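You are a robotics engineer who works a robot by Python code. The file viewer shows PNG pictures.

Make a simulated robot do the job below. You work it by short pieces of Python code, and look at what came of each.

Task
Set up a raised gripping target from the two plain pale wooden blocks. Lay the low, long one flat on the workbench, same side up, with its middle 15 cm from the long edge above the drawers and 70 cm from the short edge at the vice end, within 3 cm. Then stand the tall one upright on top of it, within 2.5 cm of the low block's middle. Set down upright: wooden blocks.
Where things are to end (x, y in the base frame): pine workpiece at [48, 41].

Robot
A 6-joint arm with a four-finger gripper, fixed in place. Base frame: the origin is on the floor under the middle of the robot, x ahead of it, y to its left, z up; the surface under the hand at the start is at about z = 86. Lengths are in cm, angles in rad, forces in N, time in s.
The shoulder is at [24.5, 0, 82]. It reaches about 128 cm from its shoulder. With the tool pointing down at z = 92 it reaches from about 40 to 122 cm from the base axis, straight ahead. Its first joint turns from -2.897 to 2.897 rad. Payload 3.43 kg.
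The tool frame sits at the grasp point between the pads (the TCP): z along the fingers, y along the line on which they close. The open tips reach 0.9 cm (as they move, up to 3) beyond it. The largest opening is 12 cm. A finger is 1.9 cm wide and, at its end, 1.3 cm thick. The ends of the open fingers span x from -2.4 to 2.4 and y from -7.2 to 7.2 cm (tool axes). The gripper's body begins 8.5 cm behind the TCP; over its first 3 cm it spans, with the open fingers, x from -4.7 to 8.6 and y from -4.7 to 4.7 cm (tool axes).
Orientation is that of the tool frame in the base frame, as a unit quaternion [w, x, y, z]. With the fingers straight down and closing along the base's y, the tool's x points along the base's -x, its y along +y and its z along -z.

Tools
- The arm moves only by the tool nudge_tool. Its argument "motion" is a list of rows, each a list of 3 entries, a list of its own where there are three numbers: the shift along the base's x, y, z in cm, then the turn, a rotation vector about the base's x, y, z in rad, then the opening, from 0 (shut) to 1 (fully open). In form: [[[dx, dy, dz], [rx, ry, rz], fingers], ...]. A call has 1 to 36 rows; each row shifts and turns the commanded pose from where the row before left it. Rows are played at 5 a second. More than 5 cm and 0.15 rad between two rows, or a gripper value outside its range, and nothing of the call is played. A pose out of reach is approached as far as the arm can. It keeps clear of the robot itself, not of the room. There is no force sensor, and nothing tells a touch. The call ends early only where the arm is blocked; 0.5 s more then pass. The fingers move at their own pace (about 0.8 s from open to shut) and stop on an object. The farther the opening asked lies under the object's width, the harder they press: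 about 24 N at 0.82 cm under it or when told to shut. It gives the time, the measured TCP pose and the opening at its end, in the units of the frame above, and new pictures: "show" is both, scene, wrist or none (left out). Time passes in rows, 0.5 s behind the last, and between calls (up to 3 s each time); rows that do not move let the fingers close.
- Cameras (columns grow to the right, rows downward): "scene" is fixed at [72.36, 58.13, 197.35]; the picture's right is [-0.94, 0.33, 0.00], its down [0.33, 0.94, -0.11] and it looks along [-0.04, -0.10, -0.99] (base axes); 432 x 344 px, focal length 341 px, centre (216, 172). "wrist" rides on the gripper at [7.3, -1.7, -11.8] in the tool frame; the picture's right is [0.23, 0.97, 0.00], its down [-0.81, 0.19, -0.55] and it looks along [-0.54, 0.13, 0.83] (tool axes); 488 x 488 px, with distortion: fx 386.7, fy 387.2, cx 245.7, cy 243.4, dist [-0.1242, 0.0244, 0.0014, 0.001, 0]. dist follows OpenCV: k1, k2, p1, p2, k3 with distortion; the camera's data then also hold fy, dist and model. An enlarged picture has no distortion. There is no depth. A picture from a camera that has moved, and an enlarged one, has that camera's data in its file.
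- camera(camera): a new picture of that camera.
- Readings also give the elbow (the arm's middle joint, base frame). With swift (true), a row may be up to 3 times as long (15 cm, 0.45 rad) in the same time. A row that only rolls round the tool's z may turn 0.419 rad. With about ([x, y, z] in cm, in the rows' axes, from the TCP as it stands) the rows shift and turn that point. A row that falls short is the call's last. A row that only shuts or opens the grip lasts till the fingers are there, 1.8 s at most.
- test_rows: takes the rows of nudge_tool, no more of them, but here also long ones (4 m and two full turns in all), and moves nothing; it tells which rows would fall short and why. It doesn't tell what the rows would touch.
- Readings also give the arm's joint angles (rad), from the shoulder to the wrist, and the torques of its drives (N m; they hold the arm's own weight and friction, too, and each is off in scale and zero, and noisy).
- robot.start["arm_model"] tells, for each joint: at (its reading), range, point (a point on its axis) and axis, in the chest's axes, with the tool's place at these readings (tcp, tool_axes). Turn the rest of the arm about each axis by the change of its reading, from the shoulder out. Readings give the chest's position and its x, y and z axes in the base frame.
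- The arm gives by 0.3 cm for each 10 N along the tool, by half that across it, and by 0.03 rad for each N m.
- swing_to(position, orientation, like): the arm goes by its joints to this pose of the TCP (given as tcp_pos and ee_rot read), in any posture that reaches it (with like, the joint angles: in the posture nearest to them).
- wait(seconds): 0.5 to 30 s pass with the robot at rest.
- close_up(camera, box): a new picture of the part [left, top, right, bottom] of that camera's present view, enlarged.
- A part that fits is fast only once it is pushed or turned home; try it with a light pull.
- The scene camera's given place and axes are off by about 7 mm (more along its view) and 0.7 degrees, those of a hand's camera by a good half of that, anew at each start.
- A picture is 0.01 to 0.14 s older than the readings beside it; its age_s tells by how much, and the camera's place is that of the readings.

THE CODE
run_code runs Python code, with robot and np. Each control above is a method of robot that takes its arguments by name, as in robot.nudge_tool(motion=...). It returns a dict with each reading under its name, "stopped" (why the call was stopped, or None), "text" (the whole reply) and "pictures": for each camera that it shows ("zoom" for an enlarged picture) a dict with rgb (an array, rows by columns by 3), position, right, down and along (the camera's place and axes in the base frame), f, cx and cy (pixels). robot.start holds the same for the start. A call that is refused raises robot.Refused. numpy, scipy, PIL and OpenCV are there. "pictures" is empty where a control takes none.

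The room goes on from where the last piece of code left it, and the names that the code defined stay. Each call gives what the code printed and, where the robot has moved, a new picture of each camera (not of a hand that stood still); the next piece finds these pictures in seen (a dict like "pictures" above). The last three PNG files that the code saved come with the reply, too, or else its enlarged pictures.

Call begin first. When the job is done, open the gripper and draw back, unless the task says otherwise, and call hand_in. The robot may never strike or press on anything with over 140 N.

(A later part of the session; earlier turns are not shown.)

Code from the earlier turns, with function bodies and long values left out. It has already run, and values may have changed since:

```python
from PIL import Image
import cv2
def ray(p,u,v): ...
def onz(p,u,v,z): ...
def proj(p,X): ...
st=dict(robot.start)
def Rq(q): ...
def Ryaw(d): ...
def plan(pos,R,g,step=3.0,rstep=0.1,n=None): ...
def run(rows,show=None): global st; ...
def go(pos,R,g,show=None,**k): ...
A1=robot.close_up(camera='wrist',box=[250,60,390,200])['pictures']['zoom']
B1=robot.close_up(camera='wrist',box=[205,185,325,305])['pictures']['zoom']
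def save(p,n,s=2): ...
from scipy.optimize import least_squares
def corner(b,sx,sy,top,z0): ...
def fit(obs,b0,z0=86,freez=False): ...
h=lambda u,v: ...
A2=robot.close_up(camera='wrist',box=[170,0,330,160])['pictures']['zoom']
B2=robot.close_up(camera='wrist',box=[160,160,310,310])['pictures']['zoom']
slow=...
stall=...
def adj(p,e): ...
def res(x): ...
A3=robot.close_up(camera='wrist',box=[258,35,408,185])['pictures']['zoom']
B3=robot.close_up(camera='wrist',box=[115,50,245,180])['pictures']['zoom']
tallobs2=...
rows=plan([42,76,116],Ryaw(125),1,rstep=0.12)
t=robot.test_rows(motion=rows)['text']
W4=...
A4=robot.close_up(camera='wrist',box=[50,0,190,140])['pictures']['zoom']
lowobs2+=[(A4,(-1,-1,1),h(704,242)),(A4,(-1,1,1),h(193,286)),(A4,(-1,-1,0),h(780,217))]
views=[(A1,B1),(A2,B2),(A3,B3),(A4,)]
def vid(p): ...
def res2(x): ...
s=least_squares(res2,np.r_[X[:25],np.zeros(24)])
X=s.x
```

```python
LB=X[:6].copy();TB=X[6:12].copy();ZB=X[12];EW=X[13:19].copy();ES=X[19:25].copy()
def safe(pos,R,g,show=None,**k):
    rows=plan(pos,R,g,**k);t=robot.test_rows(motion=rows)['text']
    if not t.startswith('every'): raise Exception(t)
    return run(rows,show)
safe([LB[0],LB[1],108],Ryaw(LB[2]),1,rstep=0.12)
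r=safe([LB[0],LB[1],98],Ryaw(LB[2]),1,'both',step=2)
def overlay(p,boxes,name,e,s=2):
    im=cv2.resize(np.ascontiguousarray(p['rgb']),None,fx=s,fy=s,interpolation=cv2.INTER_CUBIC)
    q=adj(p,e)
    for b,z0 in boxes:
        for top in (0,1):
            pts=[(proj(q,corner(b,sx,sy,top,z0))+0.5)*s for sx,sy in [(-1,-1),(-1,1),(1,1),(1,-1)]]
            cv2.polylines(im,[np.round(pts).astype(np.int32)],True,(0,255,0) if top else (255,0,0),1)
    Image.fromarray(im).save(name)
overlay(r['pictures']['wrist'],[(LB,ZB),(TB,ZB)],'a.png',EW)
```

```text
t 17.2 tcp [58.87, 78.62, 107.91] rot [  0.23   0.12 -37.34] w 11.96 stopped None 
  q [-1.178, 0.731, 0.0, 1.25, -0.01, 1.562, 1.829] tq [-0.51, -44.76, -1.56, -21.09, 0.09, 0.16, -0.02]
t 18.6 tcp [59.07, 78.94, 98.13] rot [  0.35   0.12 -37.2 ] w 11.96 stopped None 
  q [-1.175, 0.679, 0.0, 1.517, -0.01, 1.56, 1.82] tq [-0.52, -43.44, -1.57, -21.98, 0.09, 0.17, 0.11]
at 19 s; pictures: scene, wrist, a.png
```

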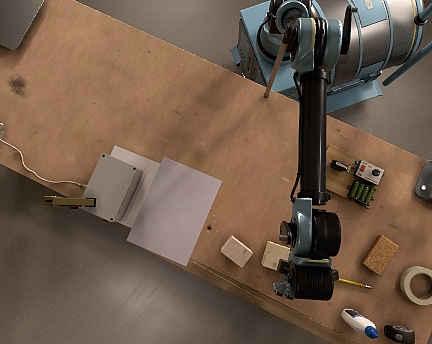

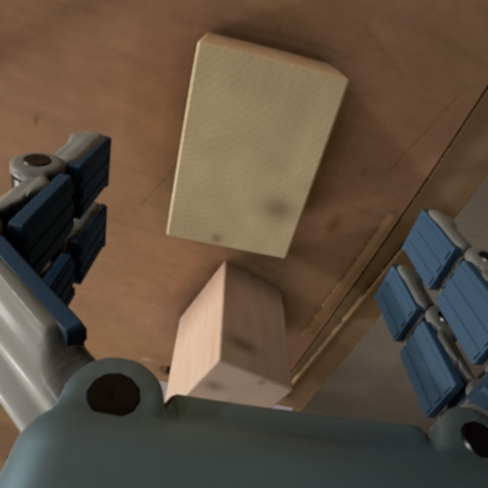

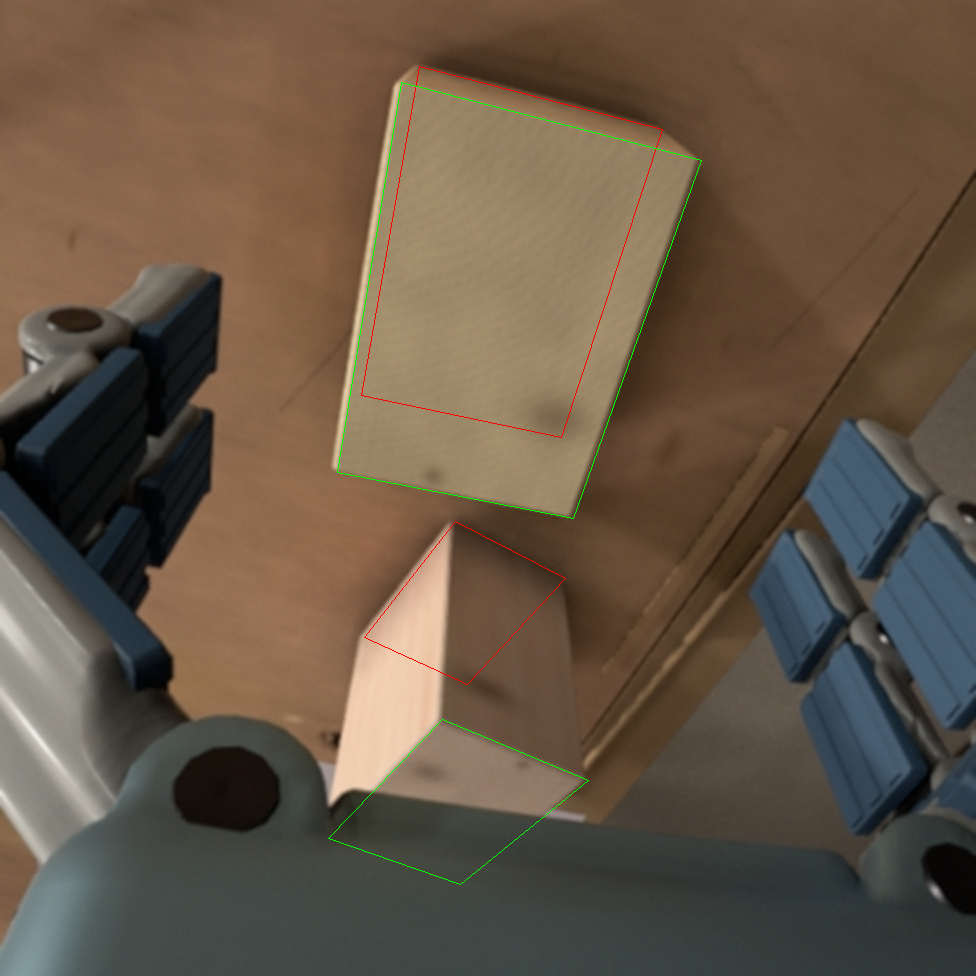

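```python
safe([58.9,78.6,92.5],Ryaw(LB[2]),1,step=1.5)
r=safe([58.9,78.6,89.1],Ryaw(LB[2]),1,'both',step=1.0)
overlay(r['pictures']['wrist'],[(LB,ZB)],'a.png',EW)
```

```text
t 19.8 tcp [58.93, 78.54, 92.47] rot [ -0.23  -0.35 -37.09] w 11.96 stopped None 
  q [-1.176, 0.675, 0.0, 1.648, -0.019, 1.569, 1.822] tq [-0.24, -43.71, -1.72, -21.78, 0.05, 0.22, 0.04]
t 21.0 tcp [58.57, 77.94, 90.89] rot [ -4.78   1.52 -36.99] w 12.07 stopped None 
  q [-1.169, 0.716, 0.0, 1.656, 0.007, 1.649, 1.817] tq [1.43, -25.28, -1.63, -0.16, -1.32, -5.73, -0.08]
at 21 s; pictures: scene, wrist, a.png
```

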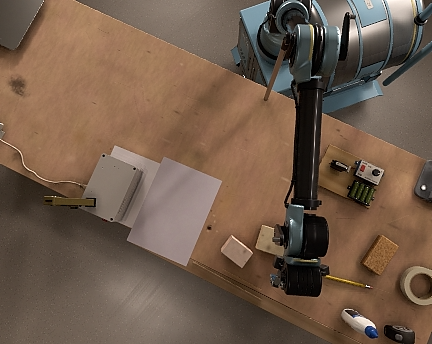

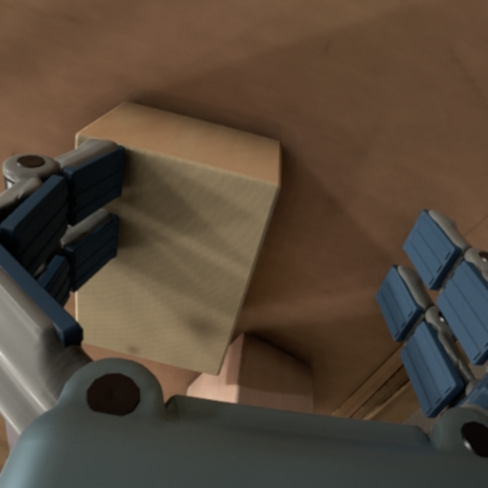

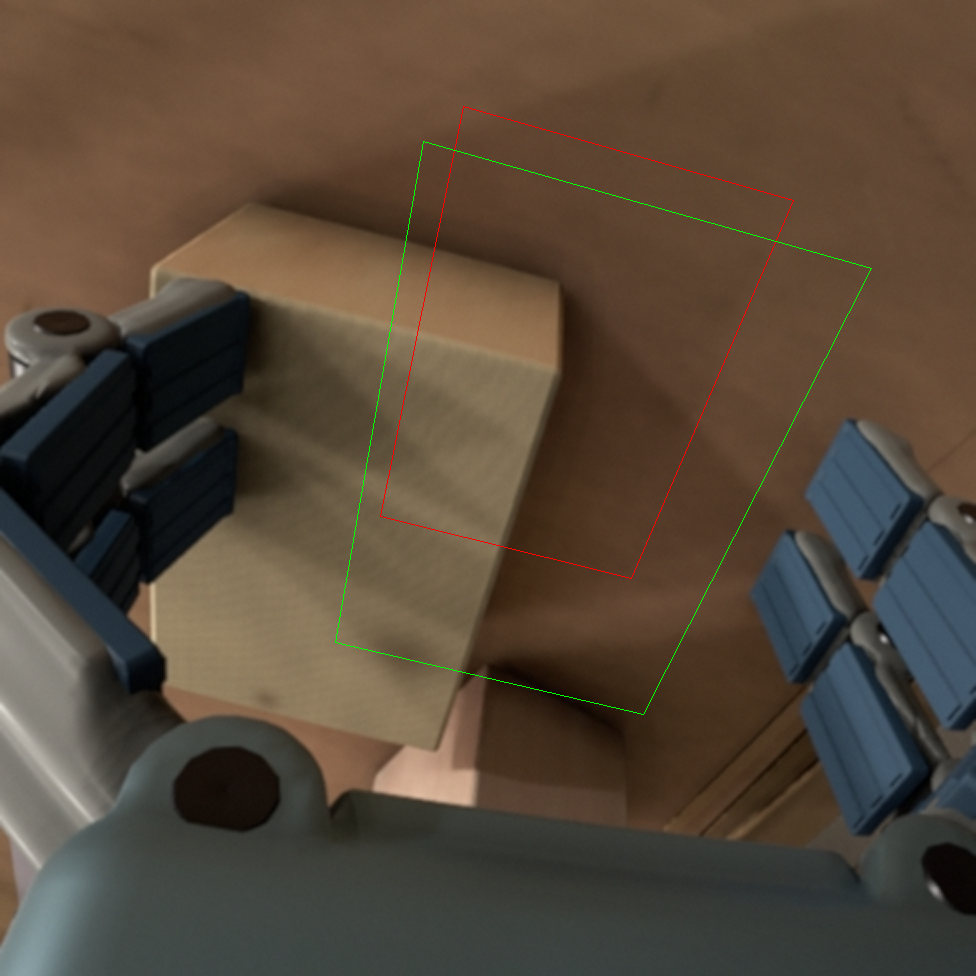

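```python
Wc=r['pictures']['wrist'];Sc=r['pictures']['scene']
r=run([[[0,0,1.5],[0,0,0],1]]*2+[[[0,0,2.5],[0,0,0],1]]*4,'both')
W5=r['pictures']['wrist']
overlay(W5,[(LB,ZB),(TB,ZB)],'a.png',EW)
```

```text
t 22.7 tcp [58.95, 78.49, 101.88] rot [ -0.23   0.   -37.09] w 11.96 stopped None 
  q [-1.176, 0.682, 0.0, 1.426, -0.012, 1.571, 1.822] tq [-0.65, -44.05, -1.75, -21.83, -0.07, 0.29, 0.07]
at 23 s; pictures: scene, wrist, a.png
```

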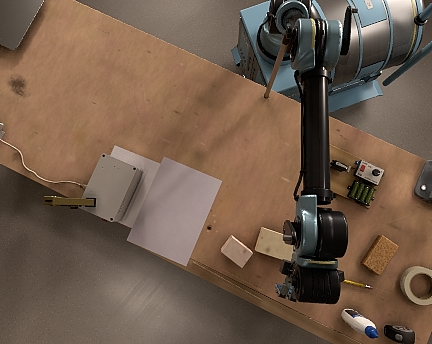

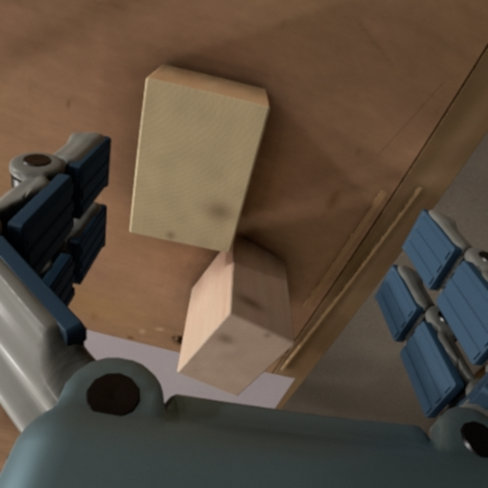

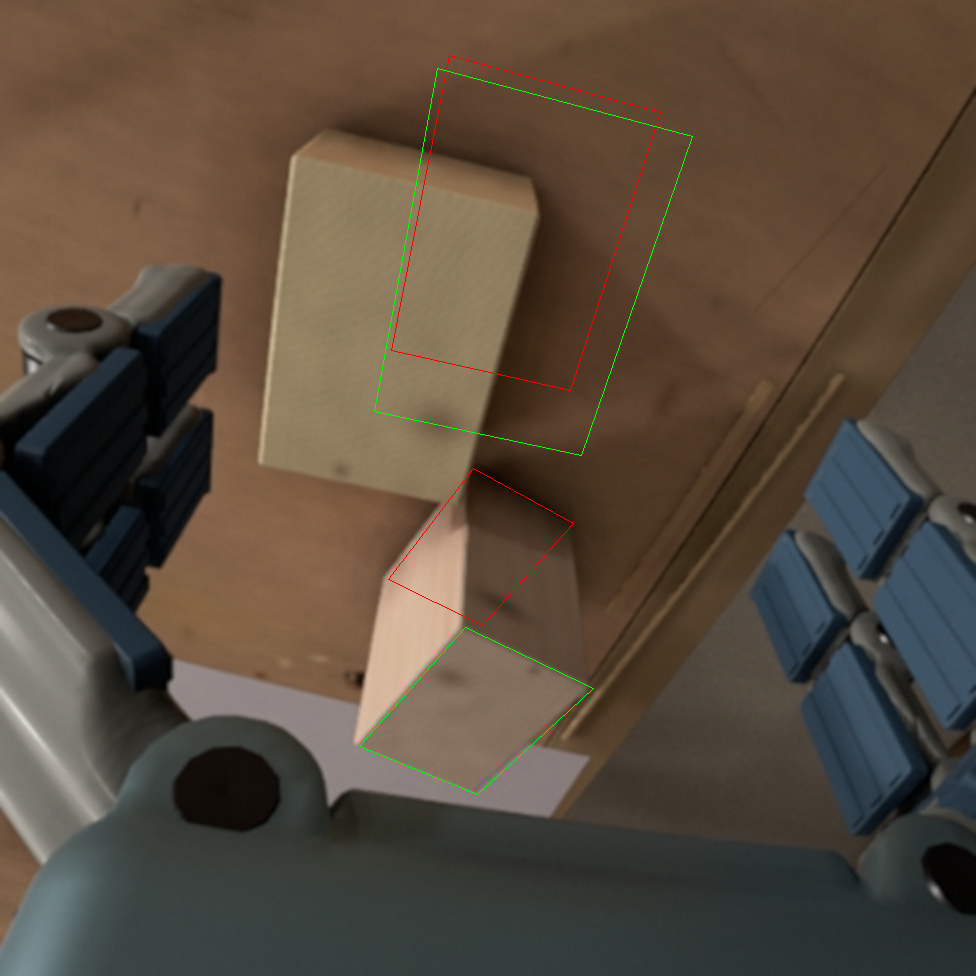

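```python
def fitpose(p,pts,b0,z0,e=None):
    q=adj(p,EW if e is None else e)
    f=lambda x:np.concatenate([proj(q,corner(np.r_[x,b0[3:]],*c,z0))-np.array(uv) for c,uv in pts])
    s=least_squares(f,b0[:3]);return np.r_[s.x,b0[3:]],np.sqrt(np.mean(s.fun**2))
h2=lambda u,v:(u/2-.5,v/2-.5)
LB2,e=fitpose(W5,[((-1,-1,1),h2(292,157)),((-1,1,1),h2(541,215)),((1,-1,1),h2(258,463)),((-1,-1,0),h2(326,129)),((-1,1,0),h2(531,179))],LB,ZB)
print(LB2,e,LB2[:2]-LB[:2])
robot.wait(seconds=2)
p=robot.camera(camera='wrist')['pictures']['wrist']
overlay(p,[(LB2,ZB),(TB,ZB)],'a.png',EW)
a=np.radians(LB2[2]);Rz=np.array([[np.cos(a),np.sin(a)],[-np.sin(a),np.cos(a)]])
print([Rz@(corner(TB,sx,sy,1,ZB)[:2]-LB2[:2]) for sx in(-1,1) for sy in (-1,1)])
```

```text
[ 59.32  73.83 -37.73  10.92   7.35   5.02] 0.7148235949422034 [ 0.36 -4.89]
[array([6.77, 4.45]), array([8.53, 9.47]), array([13.92,  1.94]), array([15.68,  6.97])]
at 25 s; pictures: scene, wrist, a.png
```

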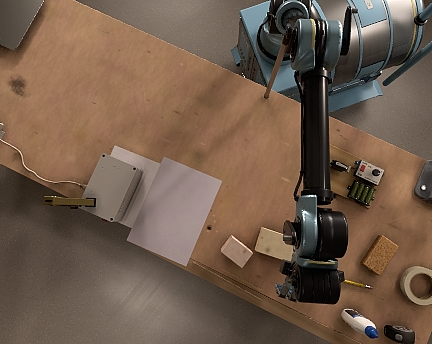

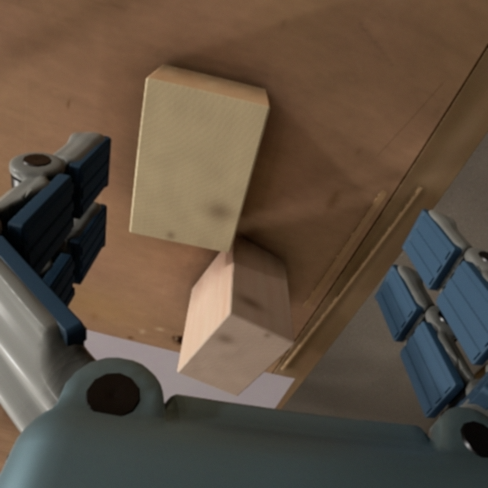

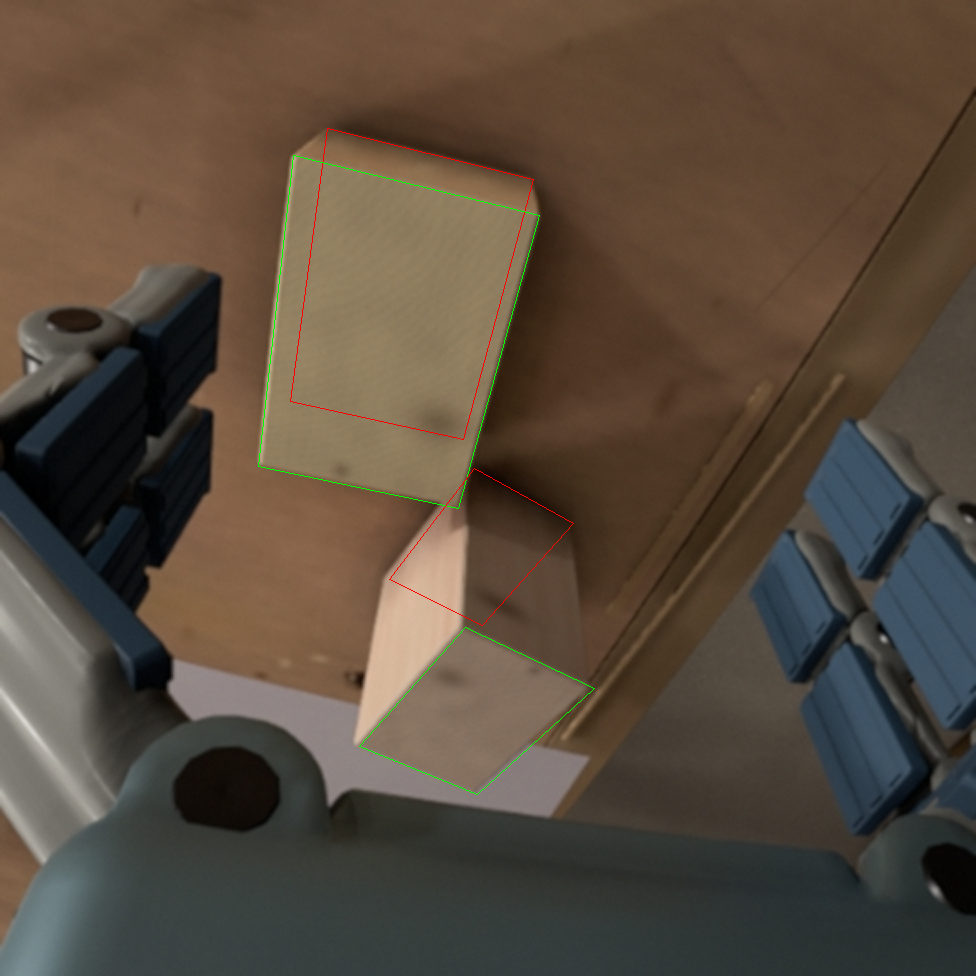

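```python
safe([LB2[0]-.05,LB2[1]-.05,101],Ryaw(LB2[2]),1,step=1.5)
r=safe([LB2[0]-.05,LB2[1]-.05,92.8],Ryaw(LB2[2]),1,'both',step=1.5)
overlay(r['pictures']['wrist'],[(LB2,ZB),(TB,ZB)],'a.png',EW)
```

```text
t 26.0 tcp [59.14, 73.97, 101.11] rot [  0.47   0.12 -37.56] w 11.96 stopped None 
  q [-1.15, 0.564, 0.0, 1.522, -0.01, 1.559, 1.805] tq [-0.38, -40.91, -1.54, -21.36, -0.05, 0.2, 0.05]
t 27.7 tcp [59.33, 73.77, 92.86] rot [  0.     0.   -37.56] w 11.96 stopped None 
  q [-1.147, 0.578, 0.0, 1.702, -0.01, 1.567, 1.801] tq [-0.7, -40.01, -1.83, -21.69, -0.07, 0.23, 0.07]
at 28 s; pictures: scene, wrist, a.png
```

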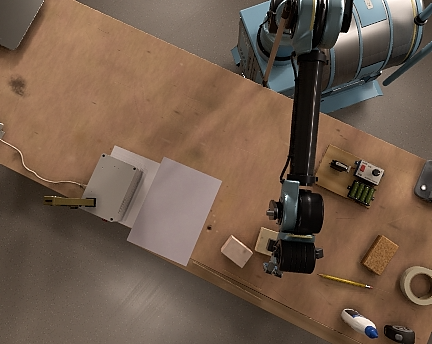

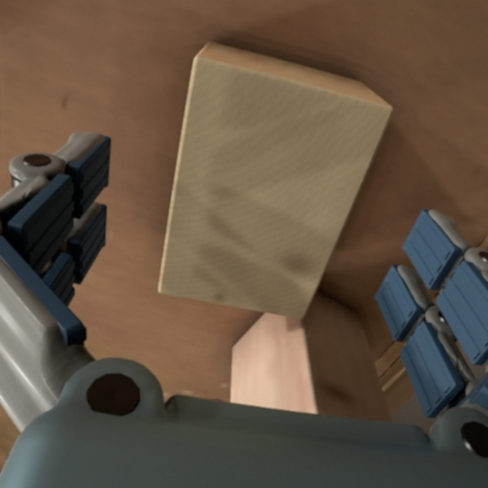

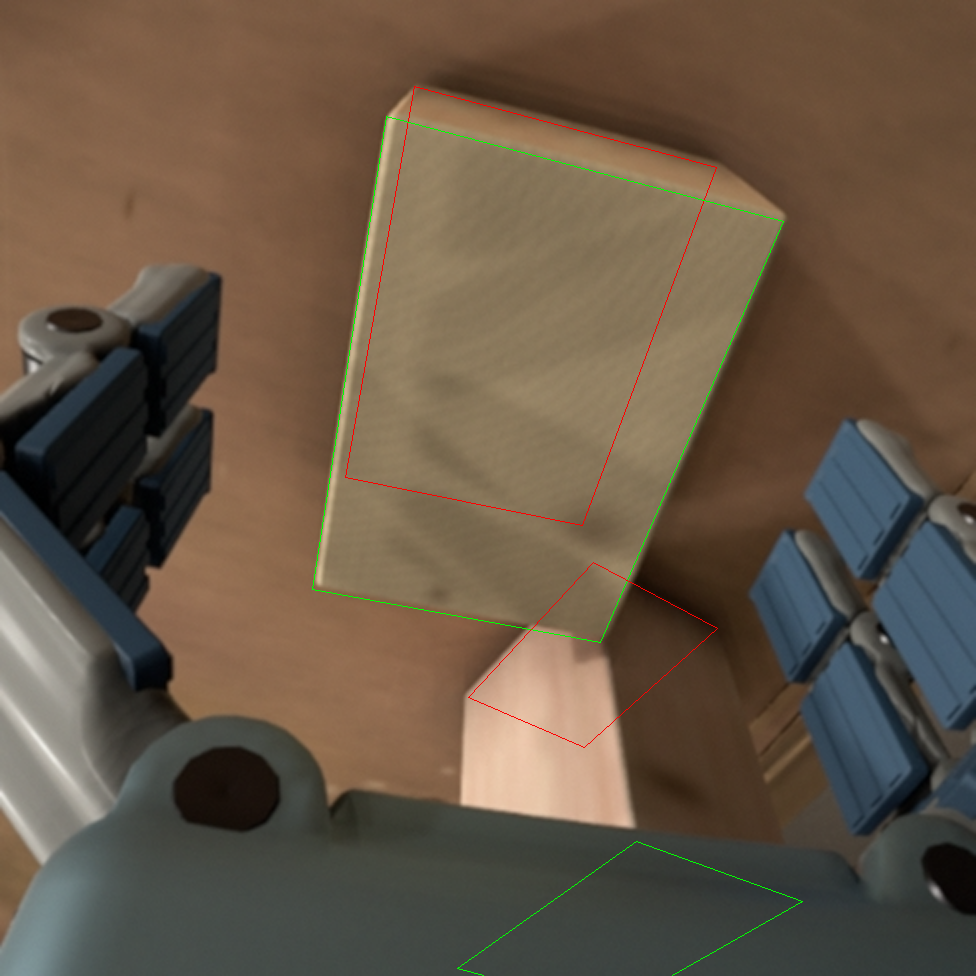

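```python
tq0=np.array(st['joint torques'])
r=run([[[0,0,-1.0],[0,0,0],1]]*2)
if abs(r['joint torques'][1]-tq0[1])<4 and abs(r['joint torques'][5]-tq0[5])<0.7:
    r=run([[[0,0,-0.85],[0,0,0],1]]*2,'wrist')
    overlay(r['pictures']['wrist'],[(LB2,ZB),(TB,ZB)],'a.png',EW)
```

```text
t 28.5 tcp [59.29, 73.62, 90.86] rot [  0.     0.   -37.56] w 11.96 stopped None 
  q [-1.145, 0.581, 0.0, 1.747, -0.01, 1.567, 1.801] tq [-0.16, -40.29, -1.38, -21.98, 0.12, 0.22, 0.07]
t 29.2 tcp [59.19, 73.74, 89.07] rot [  0.     0.   -37.56] w 11.96 stopped None 
  q [-1.147, 0.59, 0.0, 1.782, -0.01, 1.567, 1.801] tq [-0.15, -40.68, -1.31, -21.86, 0.05, 0.27, 0.01]
at 29 s; pictures: scene, wrist, a.png
```

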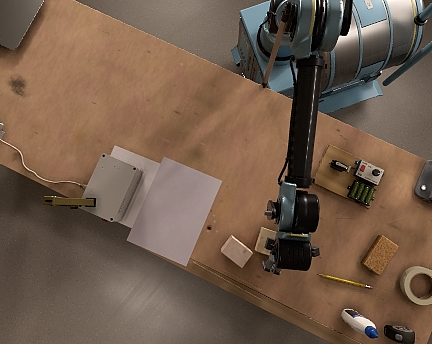

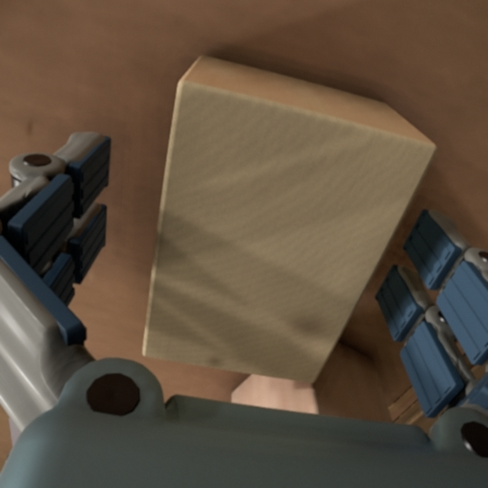

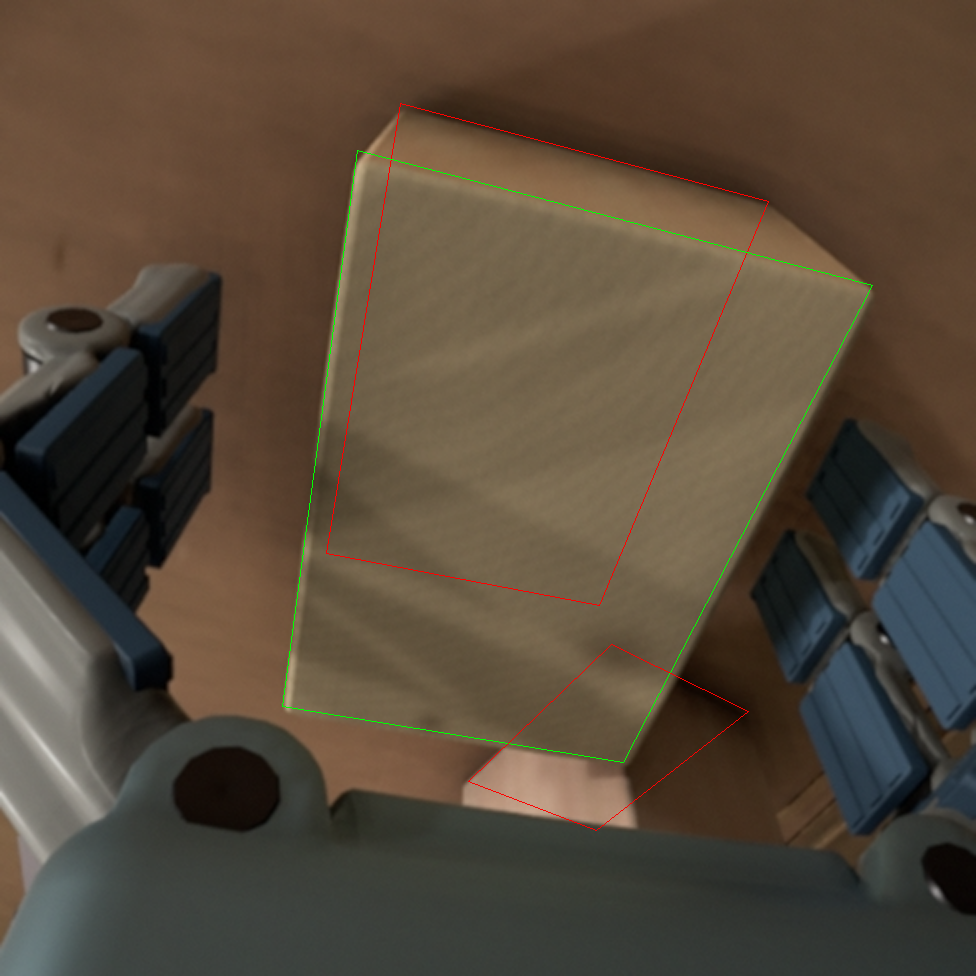

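```python
Z=[0,0,0]
run([[Z,Z,0.8],[Z,Z,0.7],[Z,Z,0.62]])
r=run([[Z,Z,0.5],[Z,Z,0.45],[Z,Z,0.45]],'wrist')
Wg=r['pictures']['wrist'];g_tcp=np.array(r['tcp_pos']);g_R=Rq(r['ee_rot'])
overlay(Wg,[(LB2,ZB),(TB,ZB)],'a.png',EW)
```

```text
t 31.4 tcp [59.24, 73.7, 89.11] rot [ -0.12  -0.23 -37.45] w 7.51 stopped None 
  q [-1.147, 0.59, 0.0, 1.782, -0.016, 1.567, 1.801] tq [0.19, -40.76, -1.42, -20.75, -0.18, 0.32, 0.06]
t 32.4 tcp [59.38, 73.82, 89.03] rot [ -0.12  -0.23 -37.45] w 7.51 stopped None 
  q [-1.147, 0.59, 0.0, 1.78, -0.016, 1.566, 1.801] tq [-0.66, -40.67, -1.87, -21.25, -0.13, 0.28, 0.1]
at 32 s; pictures: scene, wrist, a.png
```

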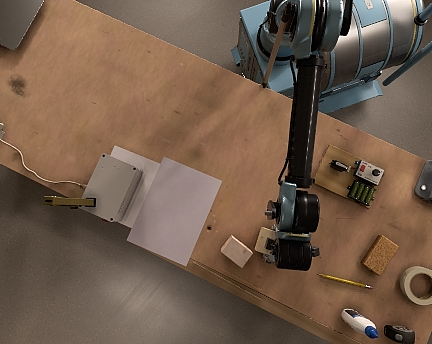

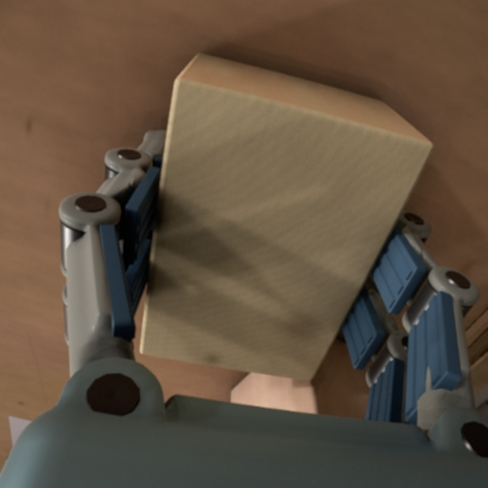

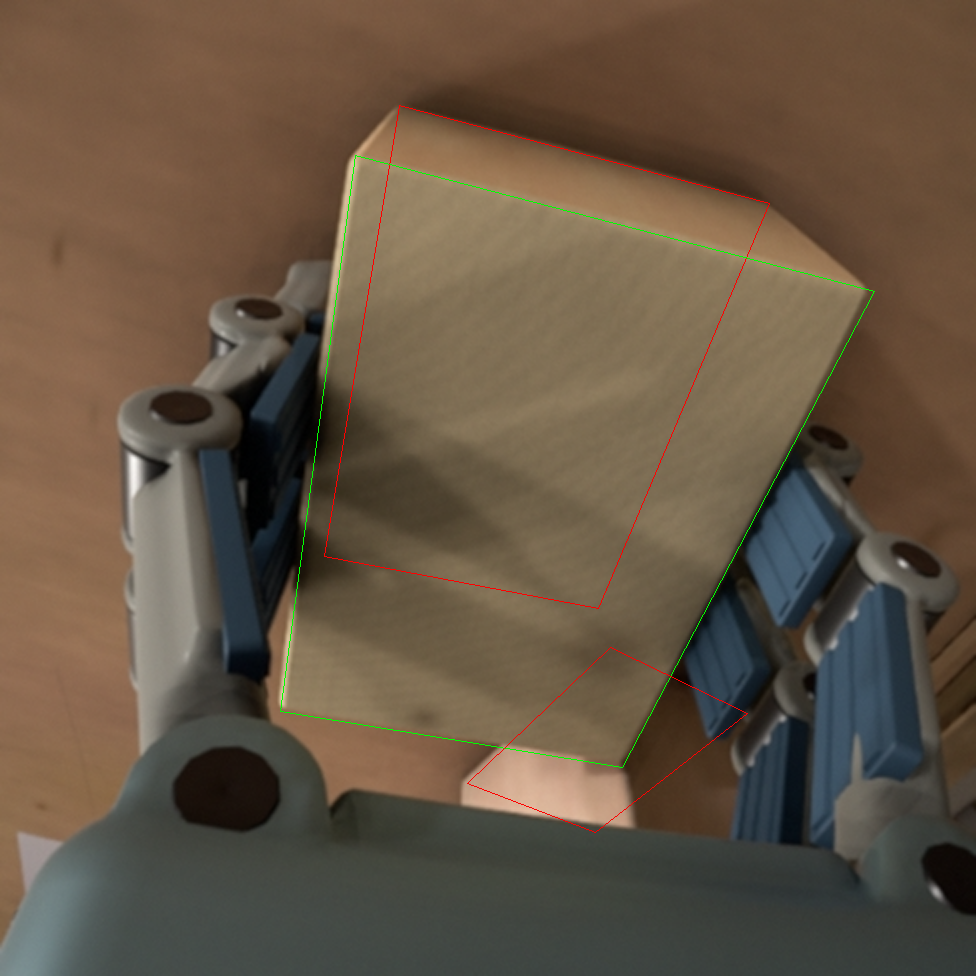

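```python
G=0.45
r=run([[[0,0,0.7],Z,G],[[-0.3,0,1.0],Z,G],[[-0.5,0,1.5],Z,G]]+[[[-0.4,-0.1,2.2],Z,G]]*5,'both')
Image.fromarray(np.hstack([Wg['rgb'],r['pictures']['wrist']['rgb']])).save('a.png')
```

```text
t 34.4 tcp [56.61, 72.98, 103.31] rot [ -0.12  -0.23 -37.45] w 7.51 stopped None 
  q [-1.178, 0.527, 0.0, 1.496, -0.014, 1.567, 1.833] tq [-0.64, -39.98, -1.46, -22.05, 0.03, 0.31, 0.09]
at 34 s; pictures: scene, wrist, a.png
```

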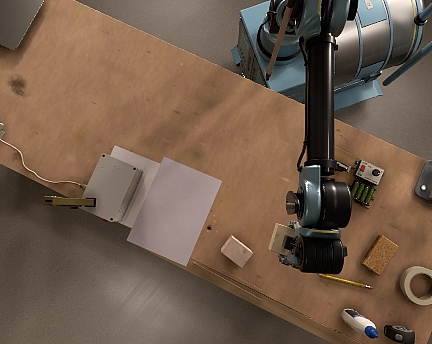

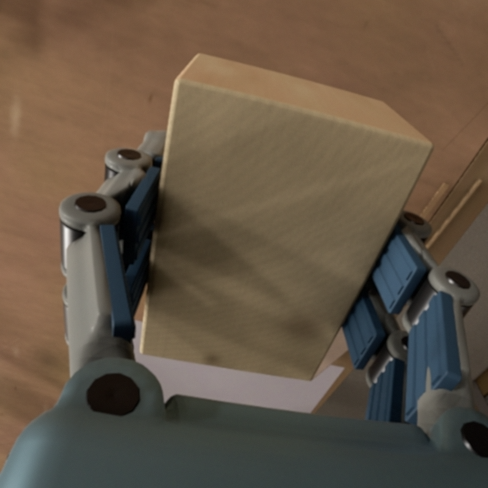

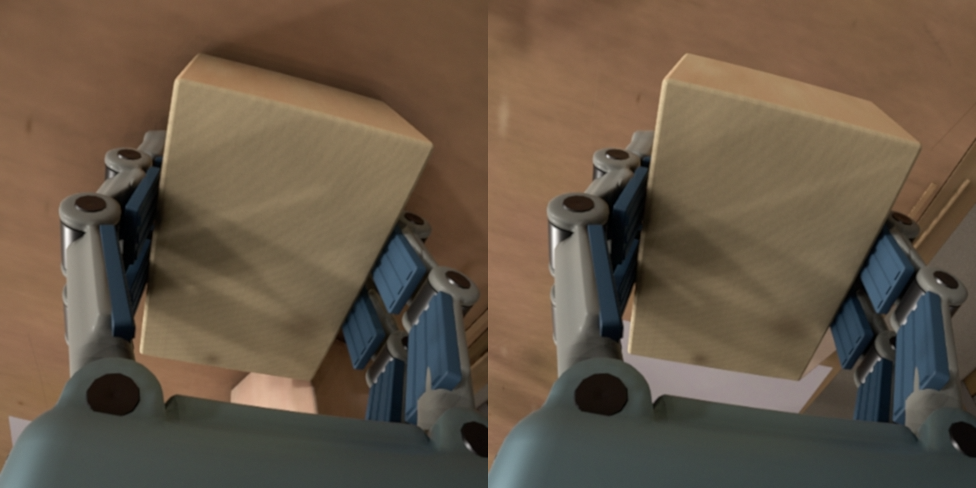

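```python
safe([48,41,103],Ryaw(-45),G,step=2.5)
r=safe([48,41,92],Ryaw(-45),G,'both',step=1.8)
```

```text
t 37.6 tcp [47.93, 41.03, 103.05] rot [ -0.12   0.   -45.28] w 7.51 stopped None 
  q [-1.086, -0.152, 0.0, 1.646, -0.012, 1.567, 1.876] tq [0.92, -13.48, -1.57, -22.7, 0.01, 0.04, -0.11]
t 39.3 tcp [48.02, 41.16, 91.86] rot [ -0.12   0.12 -44.82] w 7.51 stopped None 
  q [-1.08, -0.101, 0.0, 1.911, -0.012, 1.566, 1.862] tq [0.01, -15.93, -1.64, -21.75, 0.13, 0.26, 0.0]
at 39 s; pictures: scene, wrist
```

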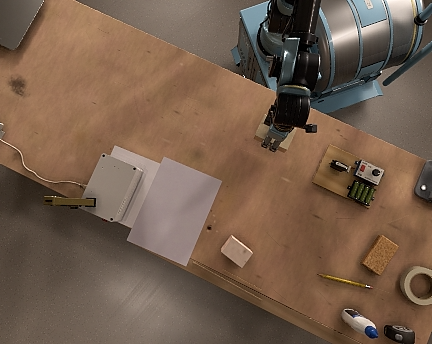

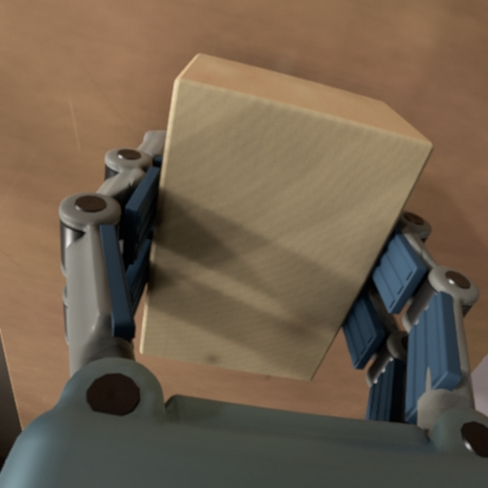

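```python
r=run([[[0,-0.03,-0.7],Z,G]]*3)
base=np.array(r['joint torques'])
for i in range(6):
    r=run([[[0,0,-0.25],Z,G]])
    d=np.array(r['joint torques'])-base
    if d[3]>2.0 and d[1]>1.0: print('touch');break
```

```text
t 40.4 tcp [47.95, 41.01, 89.77] rot [ -0.12   0.12 -44.82] w 7.51 stopped None 
  q [-1.08, -0.084, 0.0, 1.962, -0.012, 1.567, 1.862] tq [-0.17, -15.31, -1.44, -20.36, -0.14, 0.12, 0.08]
t 41.1 tcp [48.05, 41.12, 89.45] rot [ -0.12   0.12 -44.82] w 7.51 stopped None 
  q [-1.08, -0.082, 0.0, 1.97, -0.012, 1.566, 1.862] tq [-0.03, -15.57, -1.66, -21.61, 0.0, 0.15, 0.13]
t 41.5 tcp [48.02, 41.24, 89.27] rot [ -0.12   0.12 -44.82] w 7.51 stopped None 
  q [-1.08, -0.079, 0.0, 1.977, -0.012, 1.566, 1.862] tq [-0.06, -15.81, -1.76, -20.91, 0.04, 0.29, 0.07]
t 42.0 tcp [48.05, 41.05, 89.18] rot [  0.    -0.12 -44.82] w 7.51 stopped None 
  q [-1.08, -0.079, 0.0, 1.981, -0.014, 1.566, 1.862] tq [-0.06, -14.47, -1.58, -20.5, 0.1, 0.22, 0.04]
t 42.4 tcp [48.05, 41.06, 89.17] rot [ -0.12  -0.12 -44.77] w 7.51 stopped None 
  q [-1.08, -0.077, 0.0, 1.983, -0.014, 1.566, 1.862] tq [0.66, -15.48, -1.43, -16.24, 0.31, -0.13, -0.06]
t 42.8 tcp [48.05, 41.06, 89.17] rot [ -0.12  -0.12 -44.77] w 7.51 stopped None 
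  q [-1.08, -0.077, 0.0, 1.983, -0.014, 1.566, 1.864] tq [-2.08, -15.75, -1.76, -14.13, 1.16, -0.14, 0.09]
t 43.2 tcp [48.06, 41.06, 89.16] rot [ -0.24   0.   -44.77] w 7.51 stopped None 
  q [-1.08, -0.077, 0.0, 1.983, -0.012, 1.567, 1.862] tq [0.58, -15.83, -1.49, -11.33, 0.15, -0.04, -0.02]
at 43 s; pictures: scene, wrist
```

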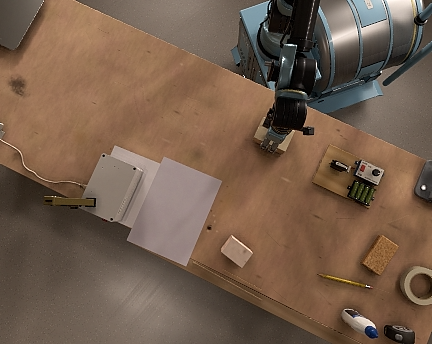

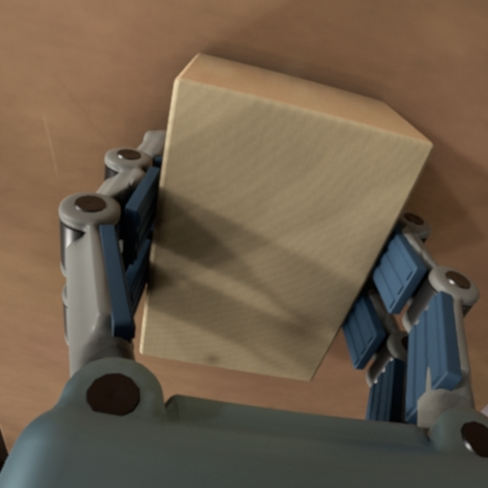

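```python
run([[[0,0,0.3],Z,G],[[0,0,0.3],Z,G]])
run([[Z,Z,0.6],[Z,Z,0.68],[Z,Z,0.8],[Z,Z,1.0]])
r=run([[[0,0,1.5],Z,1]]*2+[[[0,0,2.5],Z,1]]*4,'both')
W6=r['pictures']['wrist']
LB3=np.r_[48.05,41.06,-45,LB[3:]]
overlay(W6,[(LB3,ZB)],'a.png',EW)
```

```text
t 43.8 tcp [48.06, 41.06, 89.16] rot [ -0.24   0.   -44.77] w 7.51 stopped None 
  q [-1.08, -0.077, 0.0, 1.983, -0.012, 1.567, 1.862] tq [0.28, -15.2, -2.14, -19.87, -0.1, 0.06, 0.14]
t 45.5 tcp [47.93, 41.09, 88.91] rot [ -0.12   0.24 -44.77] w 11.94 stopped None 
  q [-1.079, -0.075, 0.0, 1.984, -0.009, 1.567, 1.861] tq [0.21, -15.55, -1.55, -19.56, 0.04, 0.3, -0.02]
t 47.1 tcp [48.16, 41.06, 102.01] rot [ -0.12   0.24 -44.77] w 11.94 stopped None 
  q [-1.079, -0.148, 0.0, 1.669, -0.009, 1.567, 1.861] tq [0.35, -14.89, -1.27, -21.51, -0.08, 0.2, 0.01]
at 47 s; pictures: scene, wrist, a.png
```

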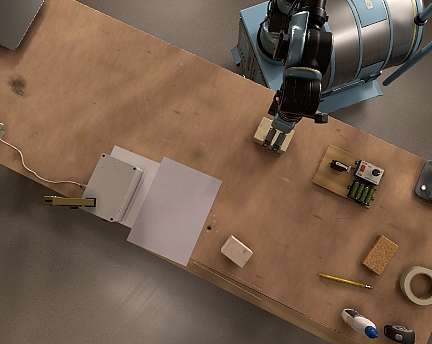

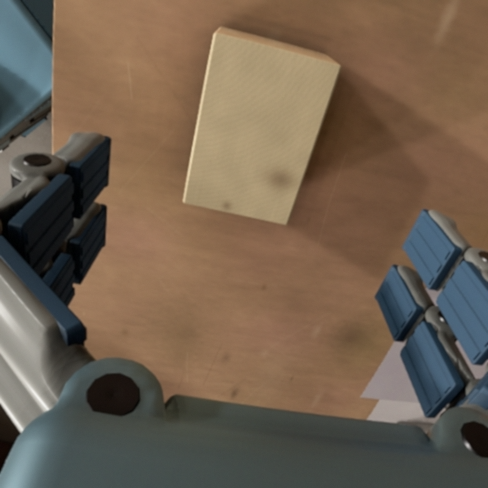

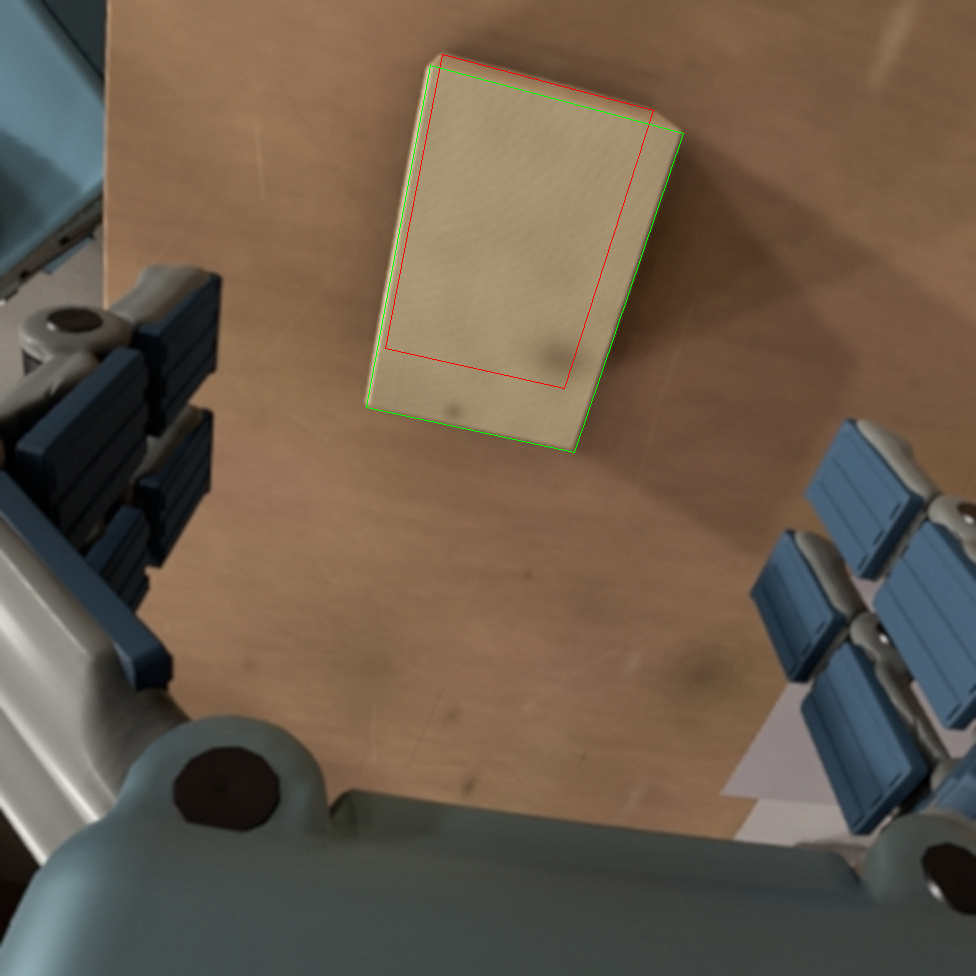

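```python
for uv in [(107,20),(104,150),(103,290)]:
    P=onz(adj(W6,EW),*h2(*uv),ZB);print(P,(89.05-P[0]-P[1])/2**.5)
safe([52,47,107],Ryaw(-47),1)
r=safe([TB[0],TB[1],105],Ryaw(TB[2]),1,'both')
W7=r['pictures']['wrist']
overlay(W7,[(TB,ZB)],'a.png',EW)
```

```text
[34.49 33.54 85.55] 14.865685860122605
[37.55 30.44 85.55] 14.888489125689032
[41.34 26.58 85.55] 14.944926335259364
t 48.2 tcp [51.92, 47.12, 107.0] rot [  0.     0.   -47.03] w 11.94 stopped None 
  q [-1.07, -0.01, 0.0, 1.569, -0.012, 1.566, 1.894] tq [-0.69, -20.17, -1.59, -21.86, -0.04, 0.16, 0.11]
t 50.9 tcp [71.53, 71.27, 104.98] rot [  0.     0.   -56.97] w 11.94 stopped None 
  q [-1.005, 0.677, 0.0, 1.356, -0.012, 1.564, 2.0] tq [-0.45, -43.63, -1.37, -21.37, 0.0, 0.17, 0.06]
at 51 s; pictures: scene, wrist, a.png
```

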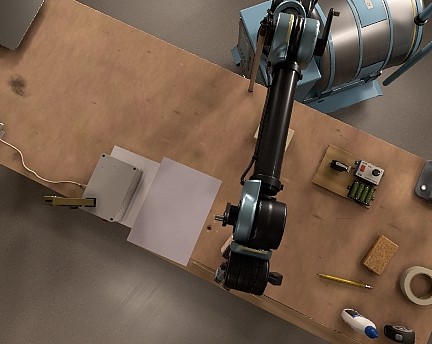

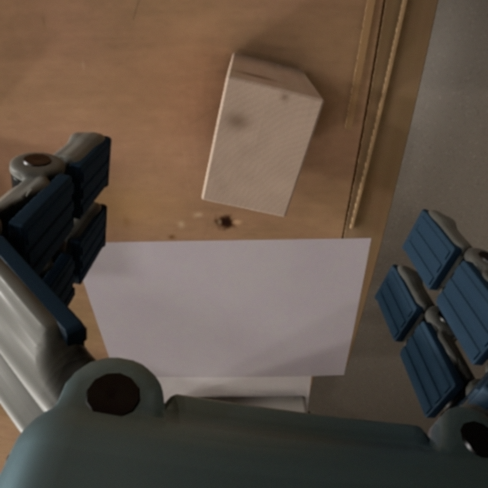

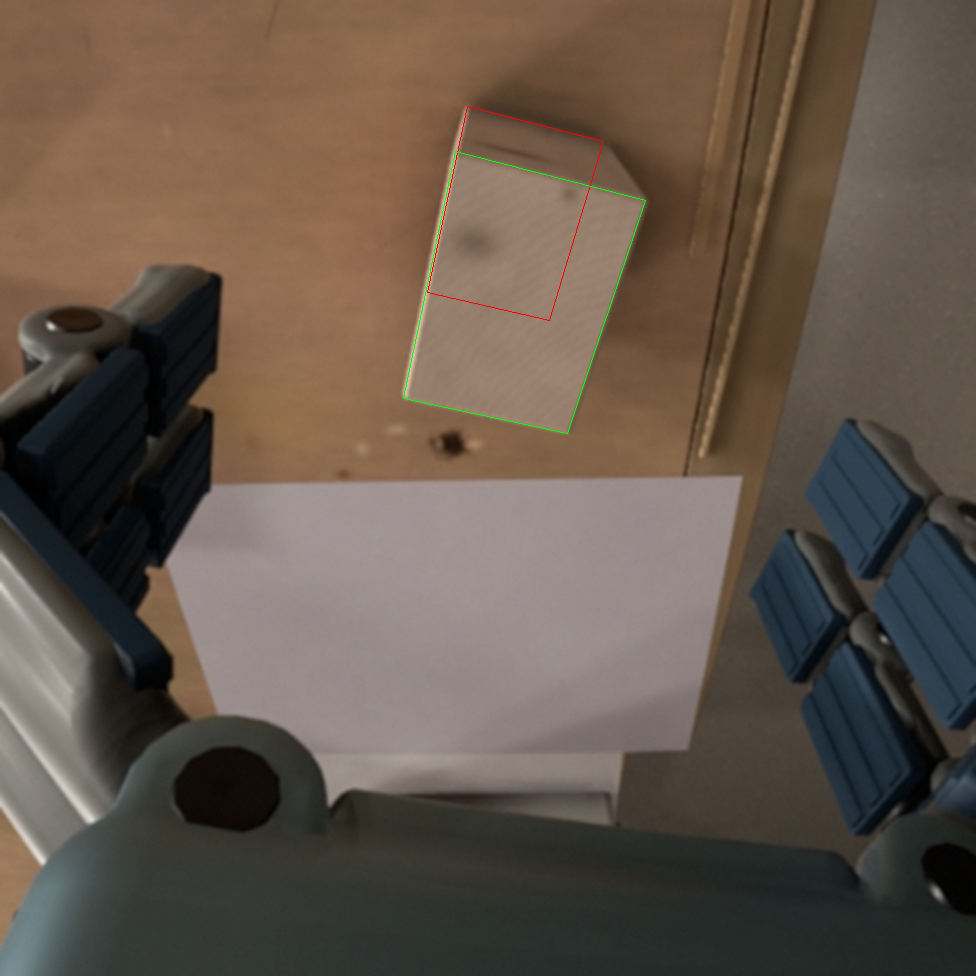

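```python
r=safe([TB[0]-.05,TB[1]-.05,97.6],Ryaw(TB[2]),1,'wrist',step=1.5)
overlay(r['pictures']['wrist'],[(TB,ZB)],'a.png',EW)
```

```text
t 52.4 tcp [71.67, 71.51, 97.67] rot [  0.12   0.   -56.97] w 11.94 stopped None 
  q [-1.004, 0.661, 0.0, 1.534, -0.012, 1.562, 1.998] tq [-0.06, -44.17, -1.96, -21.18, 0.09, 0.25, 0.06]
at 52 s; pictures: scene, wrist, a.png
```

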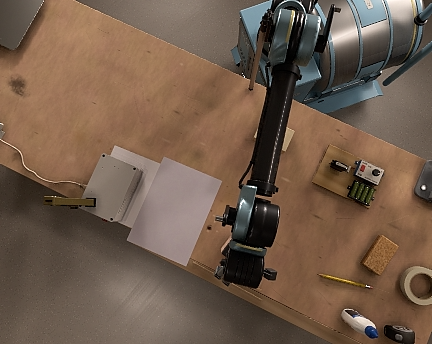

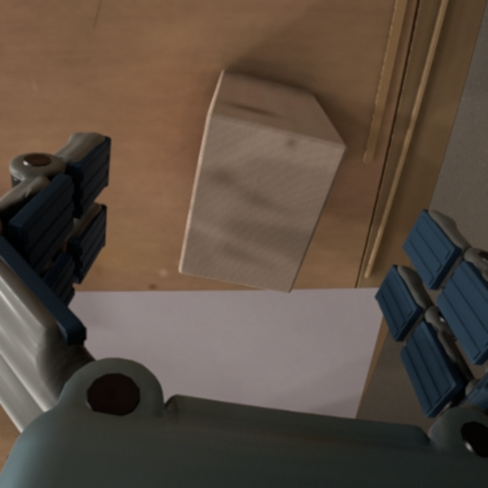

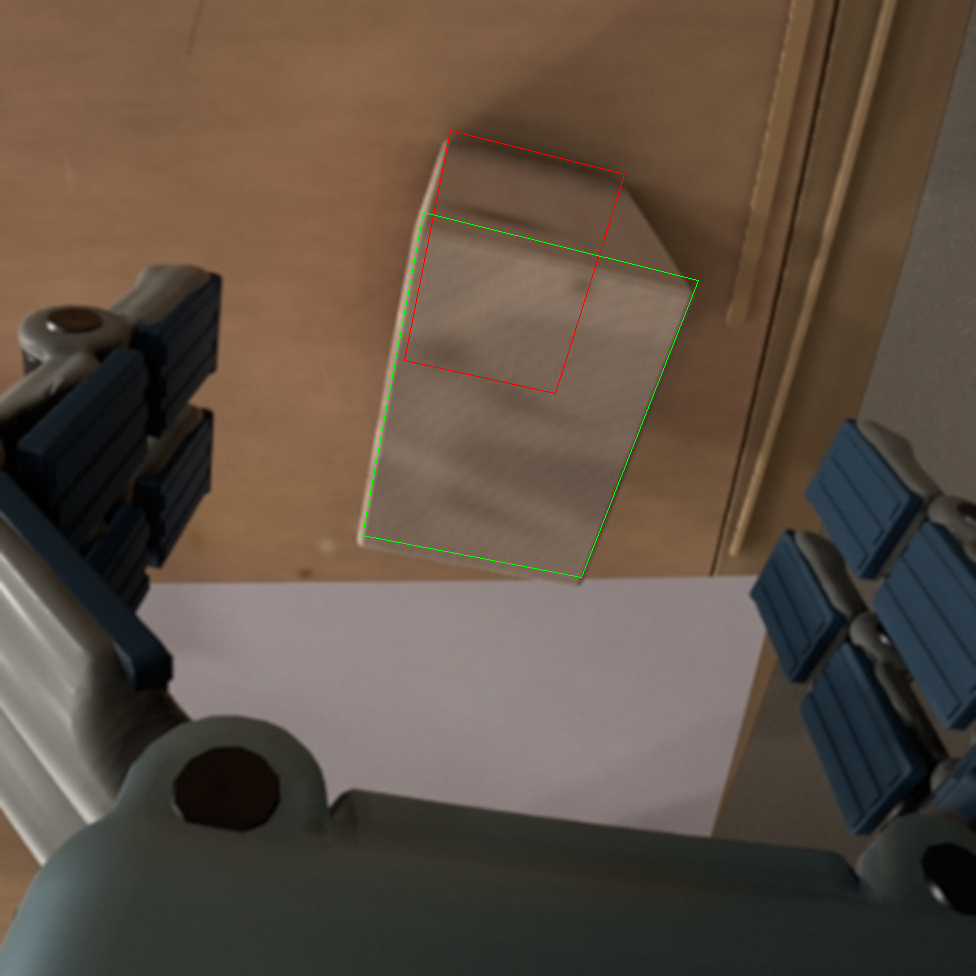

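```python
tq0=np.array(st['joint torques'])
r=run([[[-0.02,-0.08,-1.1],Z,1]]*2)
if abs(r['joint torques'][1]-tq0[1])<4 and abs(r['joint torques'][5]-tq0[5])<0.7:
    r=run([[[0,0,-1.1],Z,1]]*2,'wrist')
    overlay(r['pictures']['wrist'],[(TB,ZB)],'a.png',EW)
```

```text
t 53.2 tcp [71.61, 71.41, 95.26] rot [  0.12   0.   -56.97] w 11.94 stopped None 
  q [-1.004, 0.658, 0.0, 1.592, -0.012, 1.562, 1.997] tq [-0.32, -43.12, -1.51, -21.95, 0.0, 0.23, 0.05]
t 54.0 tcp [71.76, 71.51, 93.13] rot [  0.12   0.   -56.97] w 11.94 stopped None 
  q [-1.004, 0.661, 0.0, 1.637, -0.012, 1.562, 1.997] tq [-0.49, -42.96, -1.23, -21.99, 0.11, 0.22, 0.07]
at 54 s; pictures: scene, wrist, a.png
```

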